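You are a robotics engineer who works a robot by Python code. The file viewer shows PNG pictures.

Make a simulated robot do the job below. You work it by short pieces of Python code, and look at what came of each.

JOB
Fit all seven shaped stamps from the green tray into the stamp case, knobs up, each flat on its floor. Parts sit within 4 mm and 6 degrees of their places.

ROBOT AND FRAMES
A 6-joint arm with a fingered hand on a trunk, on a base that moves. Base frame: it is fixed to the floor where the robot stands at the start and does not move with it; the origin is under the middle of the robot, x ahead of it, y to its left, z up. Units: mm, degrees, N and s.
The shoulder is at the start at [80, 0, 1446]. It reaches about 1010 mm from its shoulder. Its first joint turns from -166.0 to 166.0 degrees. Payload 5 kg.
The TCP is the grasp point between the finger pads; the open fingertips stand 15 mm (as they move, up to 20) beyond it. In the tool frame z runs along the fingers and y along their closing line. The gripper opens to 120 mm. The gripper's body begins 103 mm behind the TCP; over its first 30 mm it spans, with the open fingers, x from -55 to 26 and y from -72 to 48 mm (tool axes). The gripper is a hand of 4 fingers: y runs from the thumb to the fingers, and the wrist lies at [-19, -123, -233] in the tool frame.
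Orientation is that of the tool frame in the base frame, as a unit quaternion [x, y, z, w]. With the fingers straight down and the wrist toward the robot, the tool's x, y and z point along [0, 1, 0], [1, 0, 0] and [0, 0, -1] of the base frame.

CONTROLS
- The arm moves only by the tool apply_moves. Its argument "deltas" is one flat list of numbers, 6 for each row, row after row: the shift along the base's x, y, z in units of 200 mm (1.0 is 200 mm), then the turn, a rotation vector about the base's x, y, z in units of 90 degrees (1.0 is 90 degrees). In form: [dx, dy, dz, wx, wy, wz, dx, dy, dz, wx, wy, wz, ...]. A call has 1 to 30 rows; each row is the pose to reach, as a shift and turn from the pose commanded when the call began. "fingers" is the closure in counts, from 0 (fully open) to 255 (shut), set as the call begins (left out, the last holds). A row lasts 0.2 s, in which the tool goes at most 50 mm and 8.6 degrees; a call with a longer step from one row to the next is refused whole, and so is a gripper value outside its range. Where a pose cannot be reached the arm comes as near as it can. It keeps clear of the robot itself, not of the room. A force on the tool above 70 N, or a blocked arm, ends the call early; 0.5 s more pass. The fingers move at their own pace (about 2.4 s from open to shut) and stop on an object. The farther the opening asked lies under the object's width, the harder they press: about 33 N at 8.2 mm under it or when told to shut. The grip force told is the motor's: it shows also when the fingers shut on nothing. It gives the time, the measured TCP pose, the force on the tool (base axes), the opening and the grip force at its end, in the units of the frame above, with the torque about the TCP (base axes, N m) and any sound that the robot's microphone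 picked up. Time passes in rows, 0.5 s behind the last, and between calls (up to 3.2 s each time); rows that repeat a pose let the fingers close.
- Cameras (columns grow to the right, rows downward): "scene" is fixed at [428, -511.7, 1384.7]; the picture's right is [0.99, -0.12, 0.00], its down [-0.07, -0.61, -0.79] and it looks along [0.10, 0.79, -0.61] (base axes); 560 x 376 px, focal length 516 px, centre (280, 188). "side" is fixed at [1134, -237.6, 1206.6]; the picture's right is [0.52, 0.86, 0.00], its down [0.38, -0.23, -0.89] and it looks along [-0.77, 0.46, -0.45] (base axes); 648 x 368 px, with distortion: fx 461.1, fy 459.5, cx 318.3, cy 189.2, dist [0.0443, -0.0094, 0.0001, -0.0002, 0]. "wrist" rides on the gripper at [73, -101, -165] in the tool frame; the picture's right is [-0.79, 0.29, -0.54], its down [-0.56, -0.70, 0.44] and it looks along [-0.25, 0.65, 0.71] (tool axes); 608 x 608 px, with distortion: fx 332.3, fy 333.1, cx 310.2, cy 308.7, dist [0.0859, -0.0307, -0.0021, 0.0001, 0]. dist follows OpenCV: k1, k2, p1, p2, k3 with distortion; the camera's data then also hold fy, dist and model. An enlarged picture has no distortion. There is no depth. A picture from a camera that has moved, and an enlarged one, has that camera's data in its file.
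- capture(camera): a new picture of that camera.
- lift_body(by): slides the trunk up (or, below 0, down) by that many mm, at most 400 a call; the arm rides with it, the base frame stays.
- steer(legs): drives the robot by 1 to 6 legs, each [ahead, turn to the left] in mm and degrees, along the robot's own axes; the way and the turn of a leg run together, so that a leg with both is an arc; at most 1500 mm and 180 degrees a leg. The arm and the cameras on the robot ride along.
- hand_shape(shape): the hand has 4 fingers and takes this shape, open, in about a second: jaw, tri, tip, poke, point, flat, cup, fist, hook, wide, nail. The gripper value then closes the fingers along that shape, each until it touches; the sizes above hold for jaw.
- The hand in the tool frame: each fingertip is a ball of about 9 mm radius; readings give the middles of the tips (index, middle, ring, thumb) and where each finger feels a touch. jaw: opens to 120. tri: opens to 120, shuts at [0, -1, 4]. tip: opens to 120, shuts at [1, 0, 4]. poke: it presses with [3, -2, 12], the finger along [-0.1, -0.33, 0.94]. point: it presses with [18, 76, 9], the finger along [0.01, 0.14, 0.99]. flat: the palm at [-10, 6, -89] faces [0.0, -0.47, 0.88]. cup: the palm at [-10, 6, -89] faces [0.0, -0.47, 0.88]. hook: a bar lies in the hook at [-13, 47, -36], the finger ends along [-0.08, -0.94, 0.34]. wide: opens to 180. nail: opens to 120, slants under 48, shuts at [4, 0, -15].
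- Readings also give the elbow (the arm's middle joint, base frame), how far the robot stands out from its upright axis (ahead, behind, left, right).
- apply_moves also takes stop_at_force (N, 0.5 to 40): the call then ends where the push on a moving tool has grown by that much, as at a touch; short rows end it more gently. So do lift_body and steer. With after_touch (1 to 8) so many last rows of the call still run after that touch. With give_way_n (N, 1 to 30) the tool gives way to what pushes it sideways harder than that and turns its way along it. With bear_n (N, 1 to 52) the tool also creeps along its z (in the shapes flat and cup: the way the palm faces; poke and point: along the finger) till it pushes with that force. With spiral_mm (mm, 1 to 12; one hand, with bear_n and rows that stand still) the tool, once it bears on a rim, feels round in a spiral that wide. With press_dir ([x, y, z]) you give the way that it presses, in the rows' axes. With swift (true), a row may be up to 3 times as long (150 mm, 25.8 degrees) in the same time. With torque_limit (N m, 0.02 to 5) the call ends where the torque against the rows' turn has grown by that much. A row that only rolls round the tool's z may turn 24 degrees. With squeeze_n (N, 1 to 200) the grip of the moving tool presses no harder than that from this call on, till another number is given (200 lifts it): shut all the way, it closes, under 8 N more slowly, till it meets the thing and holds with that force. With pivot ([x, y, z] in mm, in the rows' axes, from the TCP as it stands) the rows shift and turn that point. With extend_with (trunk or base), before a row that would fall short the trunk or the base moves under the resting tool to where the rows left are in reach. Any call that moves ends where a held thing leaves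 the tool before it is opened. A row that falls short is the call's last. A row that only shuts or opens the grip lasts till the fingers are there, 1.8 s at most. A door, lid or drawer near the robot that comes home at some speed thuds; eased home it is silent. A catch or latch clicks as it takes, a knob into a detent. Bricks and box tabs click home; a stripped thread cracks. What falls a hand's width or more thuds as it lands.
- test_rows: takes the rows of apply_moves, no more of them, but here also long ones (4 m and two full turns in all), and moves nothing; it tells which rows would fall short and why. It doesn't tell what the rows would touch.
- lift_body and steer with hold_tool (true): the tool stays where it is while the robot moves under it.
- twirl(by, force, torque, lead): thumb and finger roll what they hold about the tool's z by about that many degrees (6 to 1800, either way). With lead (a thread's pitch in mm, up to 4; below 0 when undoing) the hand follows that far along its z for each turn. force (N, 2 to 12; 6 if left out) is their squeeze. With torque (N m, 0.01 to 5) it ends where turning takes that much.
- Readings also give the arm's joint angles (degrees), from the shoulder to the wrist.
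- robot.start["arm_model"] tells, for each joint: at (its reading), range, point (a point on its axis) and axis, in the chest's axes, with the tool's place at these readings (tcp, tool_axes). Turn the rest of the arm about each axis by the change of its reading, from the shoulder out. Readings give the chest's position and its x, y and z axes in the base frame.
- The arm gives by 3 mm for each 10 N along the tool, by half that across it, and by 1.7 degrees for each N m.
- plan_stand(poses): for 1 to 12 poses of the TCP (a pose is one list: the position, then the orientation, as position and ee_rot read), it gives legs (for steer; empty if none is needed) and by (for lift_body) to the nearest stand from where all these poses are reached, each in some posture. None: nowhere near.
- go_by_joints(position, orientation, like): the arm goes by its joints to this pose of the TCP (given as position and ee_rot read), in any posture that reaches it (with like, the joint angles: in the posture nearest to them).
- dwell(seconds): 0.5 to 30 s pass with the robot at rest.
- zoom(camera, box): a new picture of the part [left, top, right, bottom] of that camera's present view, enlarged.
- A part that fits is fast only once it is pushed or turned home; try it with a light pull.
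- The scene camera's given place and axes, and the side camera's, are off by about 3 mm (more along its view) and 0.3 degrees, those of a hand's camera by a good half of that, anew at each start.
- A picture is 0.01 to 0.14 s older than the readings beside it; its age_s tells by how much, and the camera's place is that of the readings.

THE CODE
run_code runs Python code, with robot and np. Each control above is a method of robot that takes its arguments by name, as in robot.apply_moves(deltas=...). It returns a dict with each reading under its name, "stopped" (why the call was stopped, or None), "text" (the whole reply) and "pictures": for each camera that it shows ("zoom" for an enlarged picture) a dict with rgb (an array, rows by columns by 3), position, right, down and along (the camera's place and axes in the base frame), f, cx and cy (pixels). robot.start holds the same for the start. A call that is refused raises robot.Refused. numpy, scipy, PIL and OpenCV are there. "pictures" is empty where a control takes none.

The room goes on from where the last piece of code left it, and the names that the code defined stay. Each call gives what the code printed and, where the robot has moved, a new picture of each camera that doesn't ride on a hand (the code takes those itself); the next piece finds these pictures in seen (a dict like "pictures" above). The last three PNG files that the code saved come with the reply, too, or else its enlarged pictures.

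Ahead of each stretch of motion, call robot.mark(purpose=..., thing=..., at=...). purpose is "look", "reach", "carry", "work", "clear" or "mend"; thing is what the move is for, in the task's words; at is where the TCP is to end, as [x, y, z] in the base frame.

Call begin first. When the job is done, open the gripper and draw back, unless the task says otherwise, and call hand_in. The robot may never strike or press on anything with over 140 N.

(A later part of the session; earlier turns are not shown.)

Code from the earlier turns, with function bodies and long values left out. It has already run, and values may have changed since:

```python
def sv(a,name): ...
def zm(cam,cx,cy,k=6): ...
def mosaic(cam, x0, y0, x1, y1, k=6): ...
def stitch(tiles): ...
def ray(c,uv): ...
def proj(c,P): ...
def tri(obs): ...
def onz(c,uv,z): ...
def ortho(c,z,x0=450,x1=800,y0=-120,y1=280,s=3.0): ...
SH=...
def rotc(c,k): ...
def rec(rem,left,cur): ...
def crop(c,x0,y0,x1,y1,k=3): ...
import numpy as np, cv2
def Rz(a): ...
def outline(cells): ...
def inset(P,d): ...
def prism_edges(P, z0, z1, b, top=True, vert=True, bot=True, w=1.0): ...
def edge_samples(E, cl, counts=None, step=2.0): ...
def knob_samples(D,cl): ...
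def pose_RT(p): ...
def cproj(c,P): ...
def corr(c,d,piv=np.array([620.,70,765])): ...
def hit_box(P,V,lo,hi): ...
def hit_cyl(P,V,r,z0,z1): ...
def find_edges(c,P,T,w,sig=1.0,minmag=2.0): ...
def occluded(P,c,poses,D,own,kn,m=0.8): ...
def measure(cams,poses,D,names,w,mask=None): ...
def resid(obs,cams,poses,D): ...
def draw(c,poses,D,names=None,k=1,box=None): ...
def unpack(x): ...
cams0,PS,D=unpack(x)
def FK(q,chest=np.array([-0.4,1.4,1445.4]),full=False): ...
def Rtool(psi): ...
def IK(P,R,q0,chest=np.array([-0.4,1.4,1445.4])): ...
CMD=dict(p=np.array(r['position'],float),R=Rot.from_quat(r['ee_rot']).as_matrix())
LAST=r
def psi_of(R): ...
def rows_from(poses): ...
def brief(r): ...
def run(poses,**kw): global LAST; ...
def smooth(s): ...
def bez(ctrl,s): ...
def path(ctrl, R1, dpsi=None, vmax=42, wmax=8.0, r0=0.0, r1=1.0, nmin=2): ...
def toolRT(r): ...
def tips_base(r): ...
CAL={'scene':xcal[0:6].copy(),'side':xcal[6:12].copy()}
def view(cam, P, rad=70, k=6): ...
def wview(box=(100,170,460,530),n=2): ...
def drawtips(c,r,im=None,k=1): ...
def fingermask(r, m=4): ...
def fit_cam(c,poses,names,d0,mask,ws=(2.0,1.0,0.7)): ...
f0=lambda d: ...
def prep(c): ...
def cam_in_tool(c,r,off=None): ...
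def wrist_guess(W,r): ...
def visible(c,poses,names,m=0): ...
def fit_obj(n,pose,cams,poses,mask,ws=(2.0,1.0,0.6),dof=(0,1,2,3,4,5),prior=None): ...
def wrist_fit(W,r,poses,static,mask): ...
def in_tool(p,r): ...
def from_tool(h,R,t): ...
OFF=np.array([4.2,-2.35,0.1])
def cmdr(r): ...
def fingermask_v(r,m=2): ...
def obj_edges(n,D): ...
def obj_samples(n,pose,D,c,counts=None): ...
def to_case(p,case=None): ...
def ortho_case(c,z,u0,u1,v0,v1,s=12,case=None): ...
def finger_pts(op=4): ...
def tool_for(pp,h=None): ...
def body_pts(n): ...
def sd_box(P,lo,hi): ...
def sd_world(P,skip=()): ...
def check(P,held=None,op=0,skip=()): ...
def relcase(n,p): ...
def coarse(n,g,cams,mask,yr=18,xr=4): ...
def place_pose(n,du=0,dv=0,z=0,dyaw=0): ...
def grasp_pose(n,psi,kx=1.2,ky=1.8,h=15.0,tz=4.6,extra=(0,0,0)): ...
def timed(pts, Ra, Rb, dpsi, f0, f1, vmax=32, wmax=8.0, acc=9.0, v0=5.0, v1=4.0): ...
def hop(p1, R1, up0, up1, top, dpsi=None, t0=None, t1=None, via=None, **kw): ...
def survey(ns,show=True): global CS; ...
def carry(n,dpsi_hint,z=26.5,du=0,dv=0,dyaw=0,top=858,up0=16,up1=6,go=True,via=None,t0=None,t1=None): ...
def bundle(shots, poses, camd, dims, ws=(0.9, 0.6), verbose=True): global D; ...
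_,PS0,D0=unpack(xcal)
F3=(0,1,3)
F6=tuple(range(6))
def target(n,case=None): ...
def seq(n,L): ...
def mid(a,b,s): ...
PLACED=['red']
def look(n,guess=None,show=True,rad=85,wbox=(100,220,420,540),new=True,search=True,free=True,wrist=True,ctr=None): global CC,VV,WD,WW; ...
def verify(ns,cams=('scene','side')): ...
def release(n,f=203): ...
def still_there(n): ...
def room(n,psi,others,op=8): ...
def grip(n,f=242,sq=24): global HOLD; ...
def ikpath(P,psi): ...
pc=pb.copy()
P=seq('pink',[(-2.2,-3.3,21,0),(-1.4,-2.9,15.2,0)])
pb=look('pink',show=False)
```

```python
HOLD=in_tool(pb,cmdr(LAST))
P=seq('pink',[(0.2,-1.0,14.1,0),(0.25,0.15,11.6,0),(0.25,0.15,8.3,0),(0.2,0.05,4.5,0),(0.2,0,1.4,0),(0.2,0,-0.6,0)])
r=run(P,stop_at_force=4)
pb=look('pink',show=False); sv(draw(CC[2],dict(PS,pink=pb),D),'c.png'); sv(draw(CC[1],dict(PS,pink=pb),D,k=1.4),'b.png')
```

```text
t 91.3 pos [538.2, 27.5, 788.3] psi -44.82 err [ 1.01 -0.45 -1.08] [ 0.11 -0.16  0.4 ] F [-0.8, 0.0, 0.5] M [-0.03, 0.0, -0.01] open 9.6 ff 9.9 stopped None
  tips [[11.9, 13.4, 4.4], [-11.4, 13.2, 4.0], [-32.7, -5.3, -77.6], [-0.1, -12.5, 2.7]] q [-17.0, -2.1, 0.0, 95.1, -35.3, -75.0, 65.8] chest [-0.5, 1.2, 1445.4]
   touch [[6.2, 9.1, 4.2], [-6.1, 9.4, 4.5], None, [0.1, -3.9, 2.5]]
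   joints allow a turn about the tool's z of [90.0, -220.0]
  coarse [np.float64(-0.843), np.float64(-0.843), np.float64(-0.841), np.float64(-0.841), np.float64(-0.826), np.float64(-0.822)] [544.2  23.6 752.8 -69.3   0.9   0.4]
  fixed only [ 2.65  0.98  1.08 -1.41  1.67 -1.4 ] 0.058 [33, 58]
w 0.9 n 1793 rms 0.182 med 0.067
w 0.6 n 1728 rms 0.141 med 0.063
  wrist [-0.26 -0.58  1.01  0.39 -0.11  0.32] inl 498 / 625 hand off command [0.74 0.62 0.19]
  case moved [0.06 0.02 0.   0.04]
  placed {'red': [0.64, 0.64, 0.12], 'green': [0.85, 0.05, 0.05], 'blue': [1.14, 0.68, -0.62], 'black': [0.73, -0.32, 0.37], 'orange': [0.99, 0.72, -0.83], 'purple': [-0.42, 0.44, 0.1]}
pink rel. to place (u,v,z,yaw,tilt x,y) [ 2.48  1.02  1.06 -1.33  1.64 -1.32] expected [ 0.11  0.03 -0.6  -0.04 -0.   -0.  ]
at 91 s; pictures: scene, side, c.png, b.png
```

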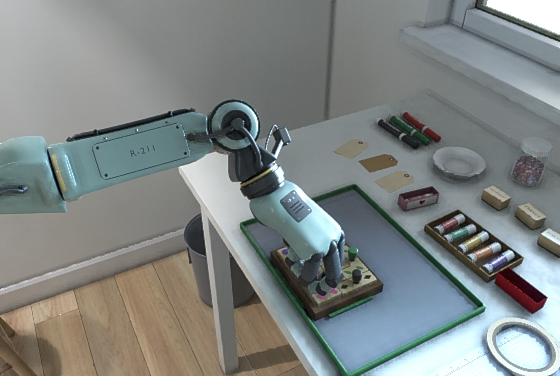

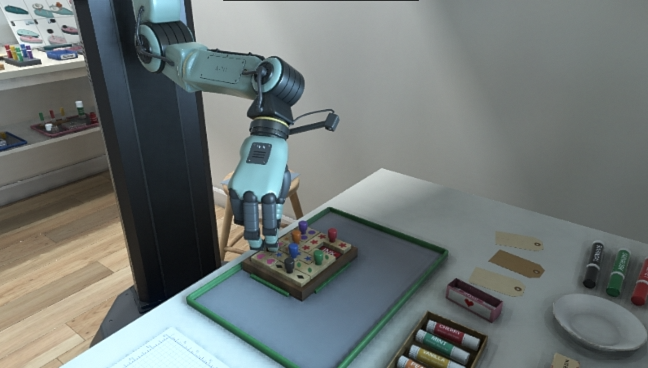

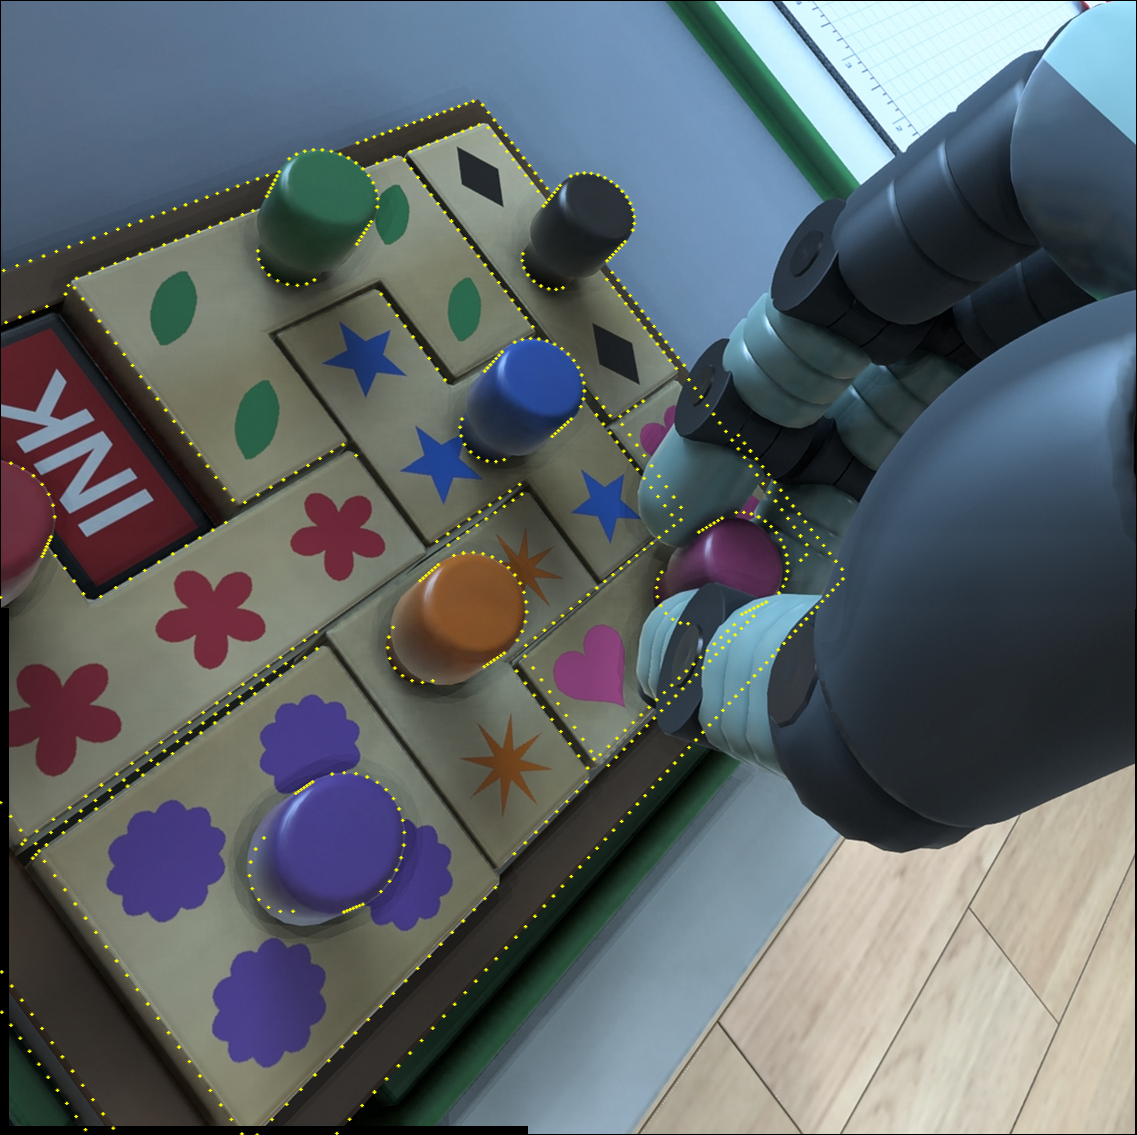

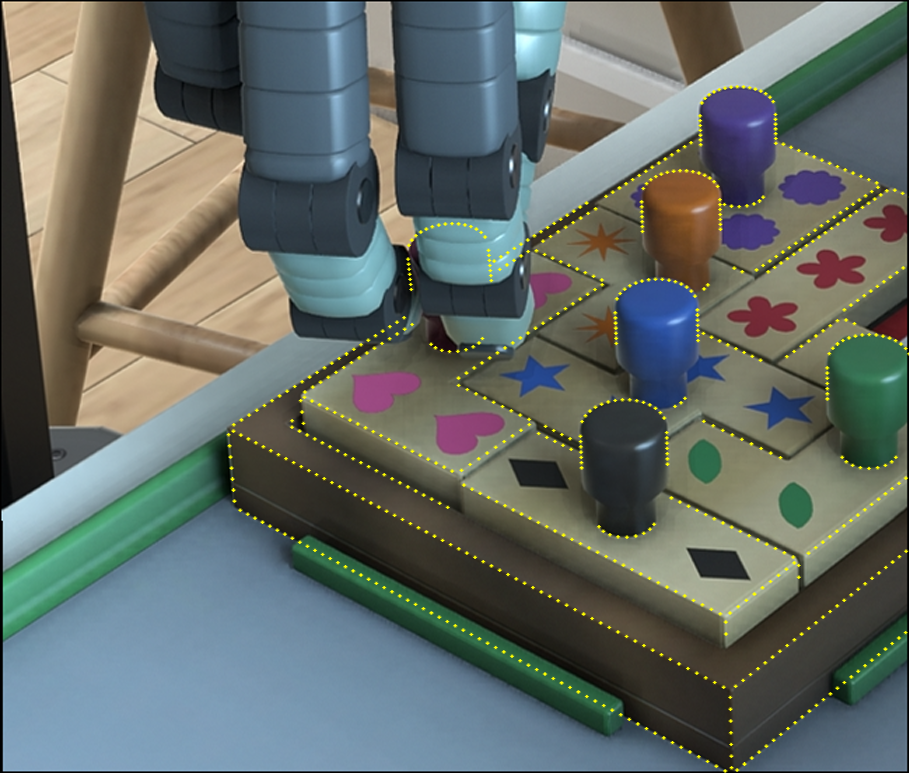

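```python
release('pink',203)
PS['pink']=np.r_[place_pose('pink',0.9,0.6,0,-0.3)]
pb=look('pink',guess=PS['pink'],search=False,show=False); sv(draw(CC[2],dict(PS,pink=pb),D),'c.png'); sv(CC[0]['rgb'],'a.png')
p1=np.array([470,110,940.]); p0=CMD['p'].copy(); Z=np.array([0,0,1.])
pts=[p0+Z*45*s for s in np.linspace(0,1,20)[:-1]]+[bez([p0+Z*45,p0+Z*115,p1],s) for s in np.linspace(0,1,100)]
P=timed(pts,CMD['R'],Rtool(-25),20,0.25,1.0,vmax=28,acc=14,v0=9,v1=3); print(len(P),[round(a[0][2]-p0[2]) for a in P])
for i,(p_,R_) in enumerate([(p0,CMD['R'])]+P[:4]):
    S=finger_pts(10+25*(0.2*i+0.25)); Q=S[:,:3]@R_.T+p_+OFF
    print(i,{k:round(float((d-S[:,3]).min())) for k,d in sd_world(Q).items()})
print(robot.test_rows(deltas=rows_from(P))['text'])
```

```text
t 92.6 pos [538.1, 27.6, 788.0] psi -44.98 err [ 0.91 -0.35 -1.38] [ 0.26 -0.22  0.25] F [0.2, 0.7, 0.1] M [0.02, -0.01, -0.01] open 26.0 ff 0.1 stopped None
  tips [[10.9, 21.0, 4.2], [-10.9, 22.3, 3.9], [-33.1, -7.6, -68.3], [-1.2, -22.0, 3.6]] q [-17.0, -2.1, 0.0, 95.1, -35.3, -75.0, 65.8] chest [-0.4, 1.2, 1445.4]
   mean force [-0.06, -0.01, 0.15]
   joints allow a turn about the tool's z of [90.0, -220.0]
  fixed only [ 0.96  0.5   0.46  1.58  0.56 -0.27] 0.08 [22, 32]
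w 0.9 n 1719 rms 0.167 med 0.072
w 0.6 n 1676 rms 0.149 med 0.068
  wrist [-0.27 -0.39  0.72  0.37 -0.08  0.29] inl 529 / 633 hand off command [ 0.61  0.76 -0.07]
  case moved [ 0.01  0.02  0.   -0.01]
  placed {'red': [0.69, 0.64, 0.05], 'green': [0.84, 0.07, 0.06], 'blue': [1.21, 0.82, -0.89], 'black': [0.75, -0.29, 0.32], 'orange': [1.06, 1.08, -0.48], 'purple': [-0.37, 0.47, 0.04]}
pink rel. to place (u,v,z,yaw,tilt x,y) [ 1.76  0.55  0.52  0.6   0.4  -0.7 ] expected [ 0.89  0.57  0.   -0.29  0.    0.  ]
10 [12, 36, 61, 85, 106, 122, 135, 145, 149, 151]
0 {'purple': 14, 'blue': 6, 'orange': 3, 'red': 38, 'black': 9, 'green': 29, 'pink': 3, 'case': 10}
1 {'purple': 20, 'blue': 20, 'orange': 16, 'red': 45, 'black': 18, 'green': 35, 'pink': 14, 'case': 22}
2 {'purple': 35, 'blue': 35, 'orange': 32, 'red': 60, 'black': 35, 'green': 52, 'pink': 30, 'case': 45}
3 {'purple': 52, 'blue': 56, 'orange': 53, 'red': 81, 'black': 52, 'green': 73, 'pink': 53, 'case': 71}
4 {'purple': 73, 'blue': 74, 'orange': 78, 'red': 105, 'black': 73, 'green': 94, 'pink': 73, 'case': 95}
every row is in reach
fingertips at the last pose, as now bent (base frame): [[493.0, 111.0, 935.0], [485.0, 90.0, 935.0], [448.0, 83.0, 1007.0], [449.0, 118.0, 936.0]]
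at 93 s; pictures: scene, side, c.png, a.png
```

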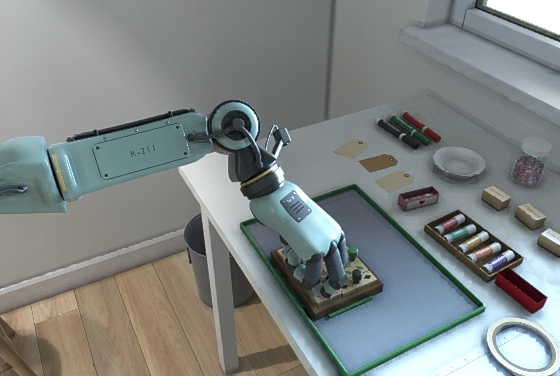

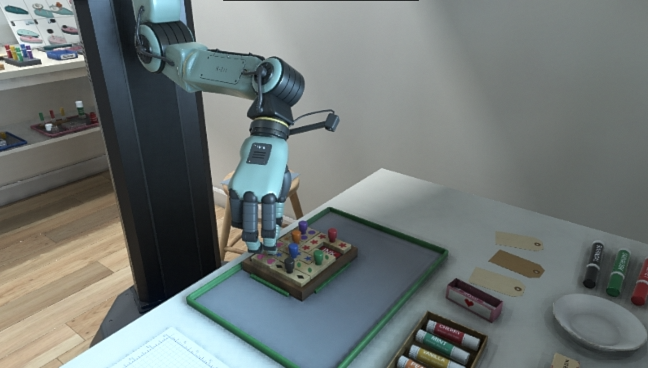

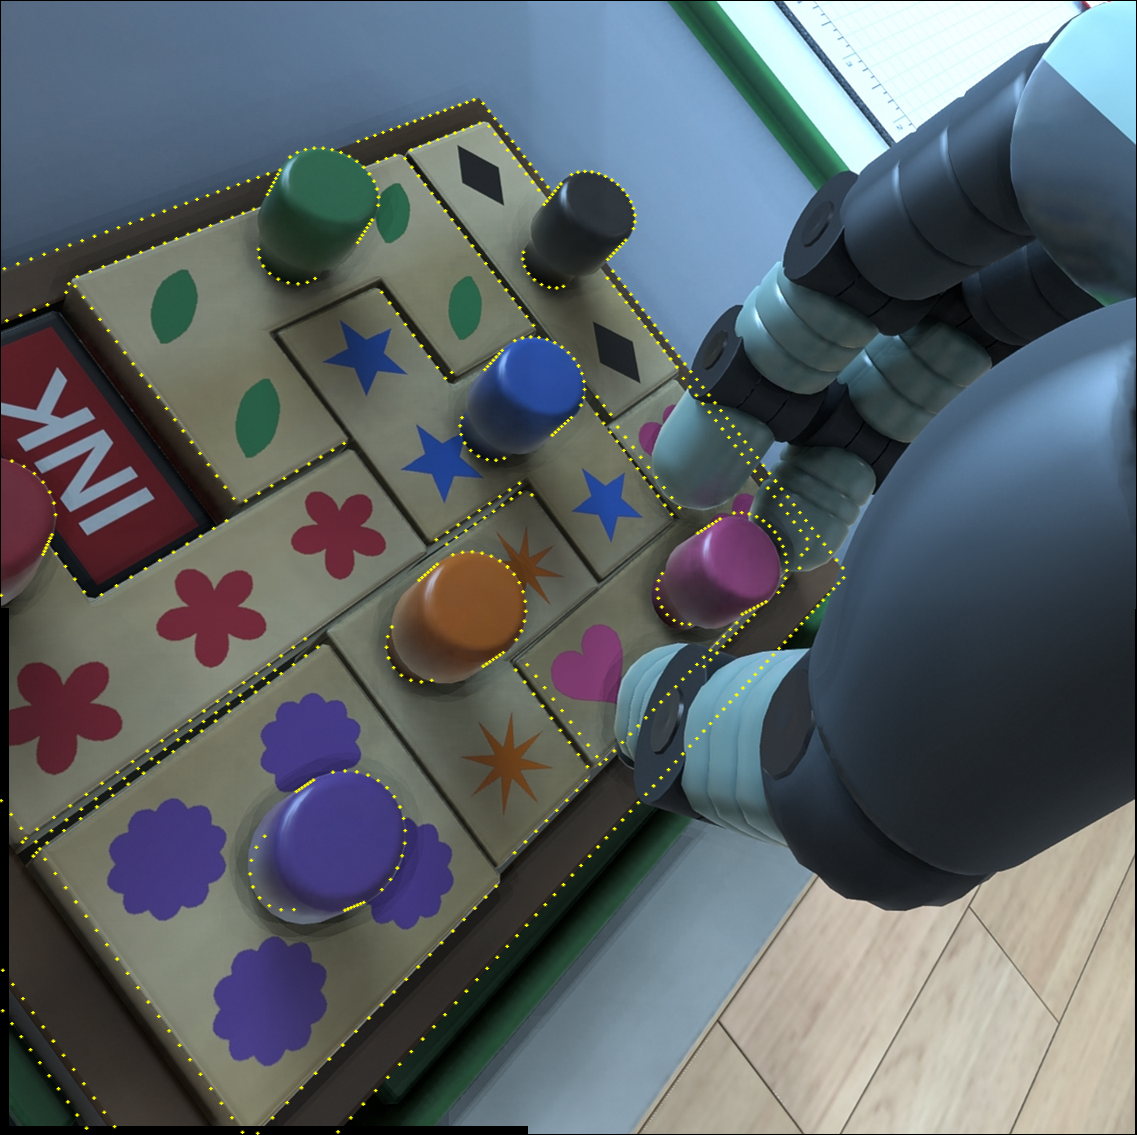

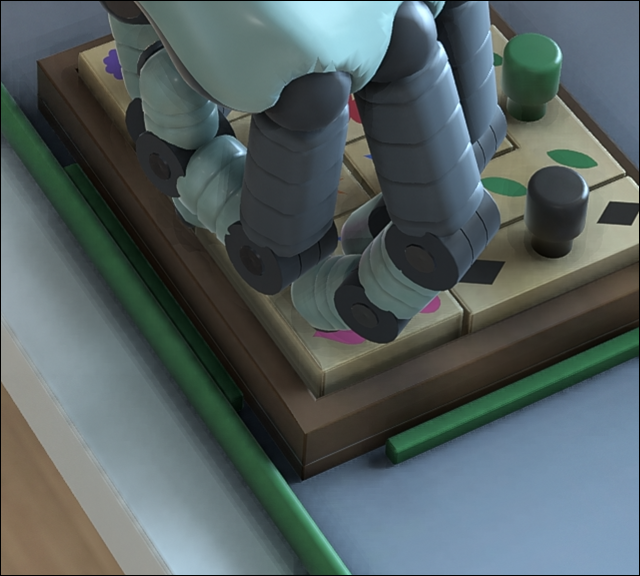

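```python
PLACED.append('pink')
robot.mark(purpose='clear',thing='pink stamp',at=p1.tolist())
r=run(P,fingers=0)
ctr=np.array(PS['case'][:3])+[0,0,20]
VF=[view(c,ctr,105) for c in('scene','side')]; CF=[corr(prep(v),CAL[v['name']]) for v in VF]
mp={k:k for k in PS}
pv,cv=bundle([(VF[0],'scene',mp,None),(VF[1],'side',mp,None)],{k:(PS[k],F3 if k=='case' else F6) for k in PS},{'scene':(CAL['scene'],None,False),'side':(CAL['side'],None,False)},[],ws=(1.5,1.0,0.6))
PS['case']=pv['case'][:4]; print('case moved since start',(pv['case'][:4]-np.array(PS0['case'])).round(2))
for n in SH: print(n.ljust(7),relcase(n,pv[n]))
sv(VF[0]['rgb'],'a.png'); sv(VF[1]['rgb'],'b.png')
a=np.vstack([np.hstack([robot.start['pictures'][c]['rgb'][:368,:560],robot.capture(camera=c)['pictures'][c]['rgb'][:368,:560]]) if c=='scene' else np.hstack([robot.start['pictures'][c]['rgb'][:368,88:],robot.capture(camera=c)['pictures'][c]['rgb'][:368,88:]]) for c in('scene','side')]); sv(a,'c.png')
```

```text
t 94.9 pos [470.9, 108.8, 939.4] psi -25.32 err [ 0.9 -1.2 -0.6] [-0.19 -0.12 -0.32] F [0.2, -1.0, -0.7] M [0.0, 0.0, -0.02] open 113.1 ff 0.1 stopped None
  tips [[10.7, 69.1, 4.3], [-10.4, 69.2, 4.5], [-33.5, -7.5, -66.5], [-0.1, -69.6, 2.0]] q [-28.2, -6.5, 0.0, 126.3, -29.2, -94.8, 44.3] chest [-0.6, 1.2, 1445.4]
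   joints allow a turn about the tool's z of [30.0, -120.0]
w 1.5 n 2084 rms 0.228 med 0.059
w 1.0 n 2006 rms 0.166 med 0.057
w 0.6 n 1991 rms 0.149 med 0.056
case moved since start [ 0.44  0.97  0.   -0.33]
purple  [-0.45  0.3  -0.05  0.13 -0.12  0.05]
blue    [ 0.99  0.67 -0.   -0.59 -0.17  0.13]
orange  [ 0.87  0.93 -0.15 -0.49 -0.34  0.06]
red     [0.69 0.67 0.09 0.07 0.27 0.21]
black   [ 0.93  0.12 -0.11 -0.15  0.9   0.01]
green   [ 0.93  0.08 -0.05  0.11  0.11 -0.11]
pink    [ 1.37  1.36 -0.01  0.35 -0.1  -0.04]
at 100 s; pictures: scene, side, a.png, b.png, c.png
```

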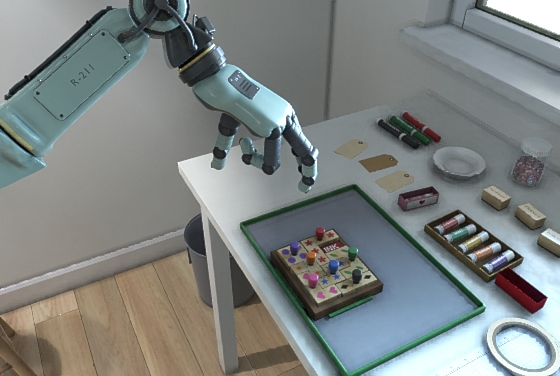

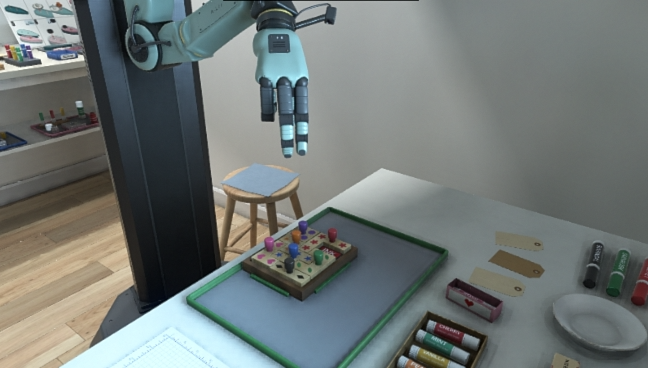

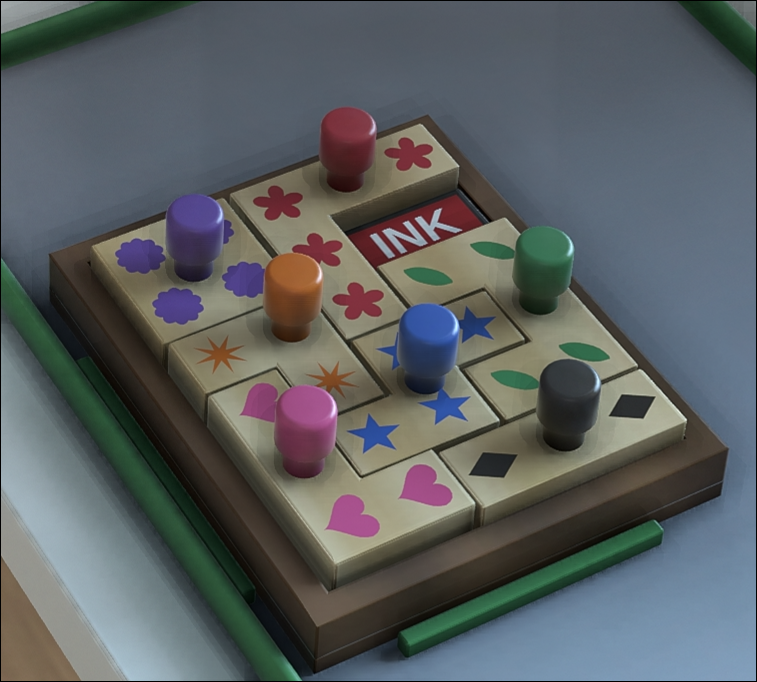

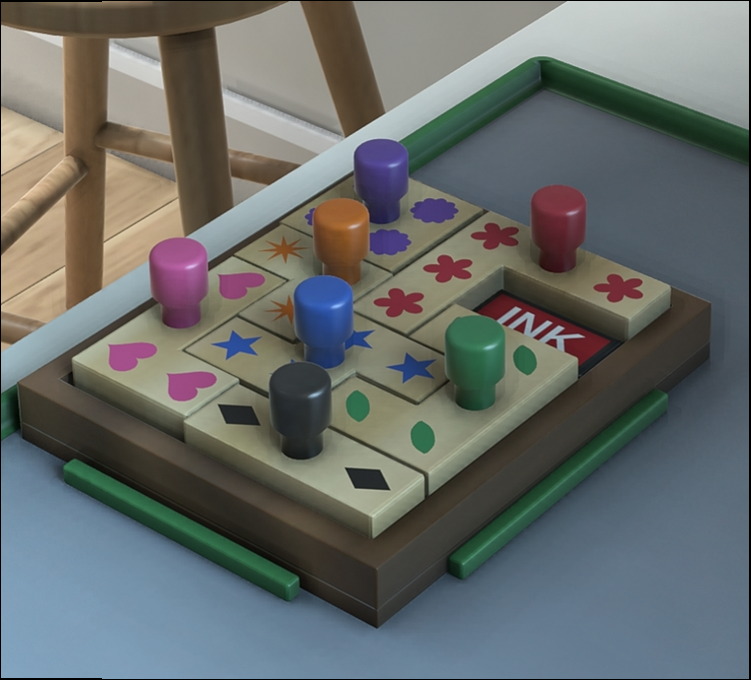

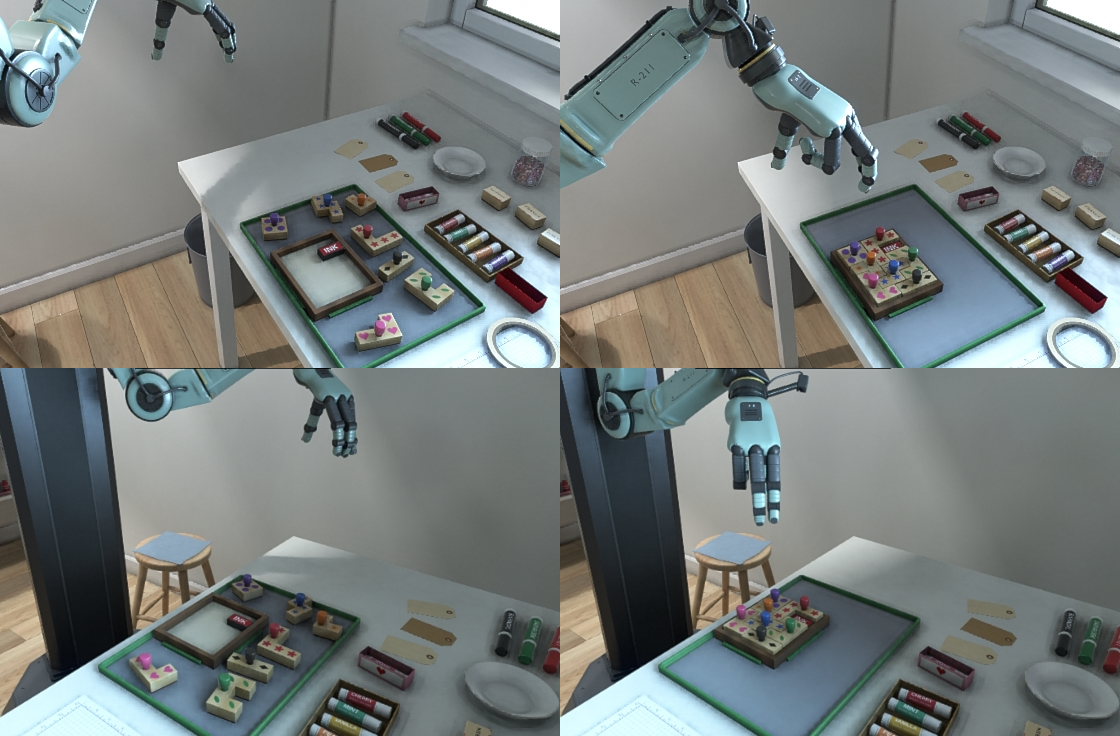

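Request:
hand_in()

```text
Handed in.
```

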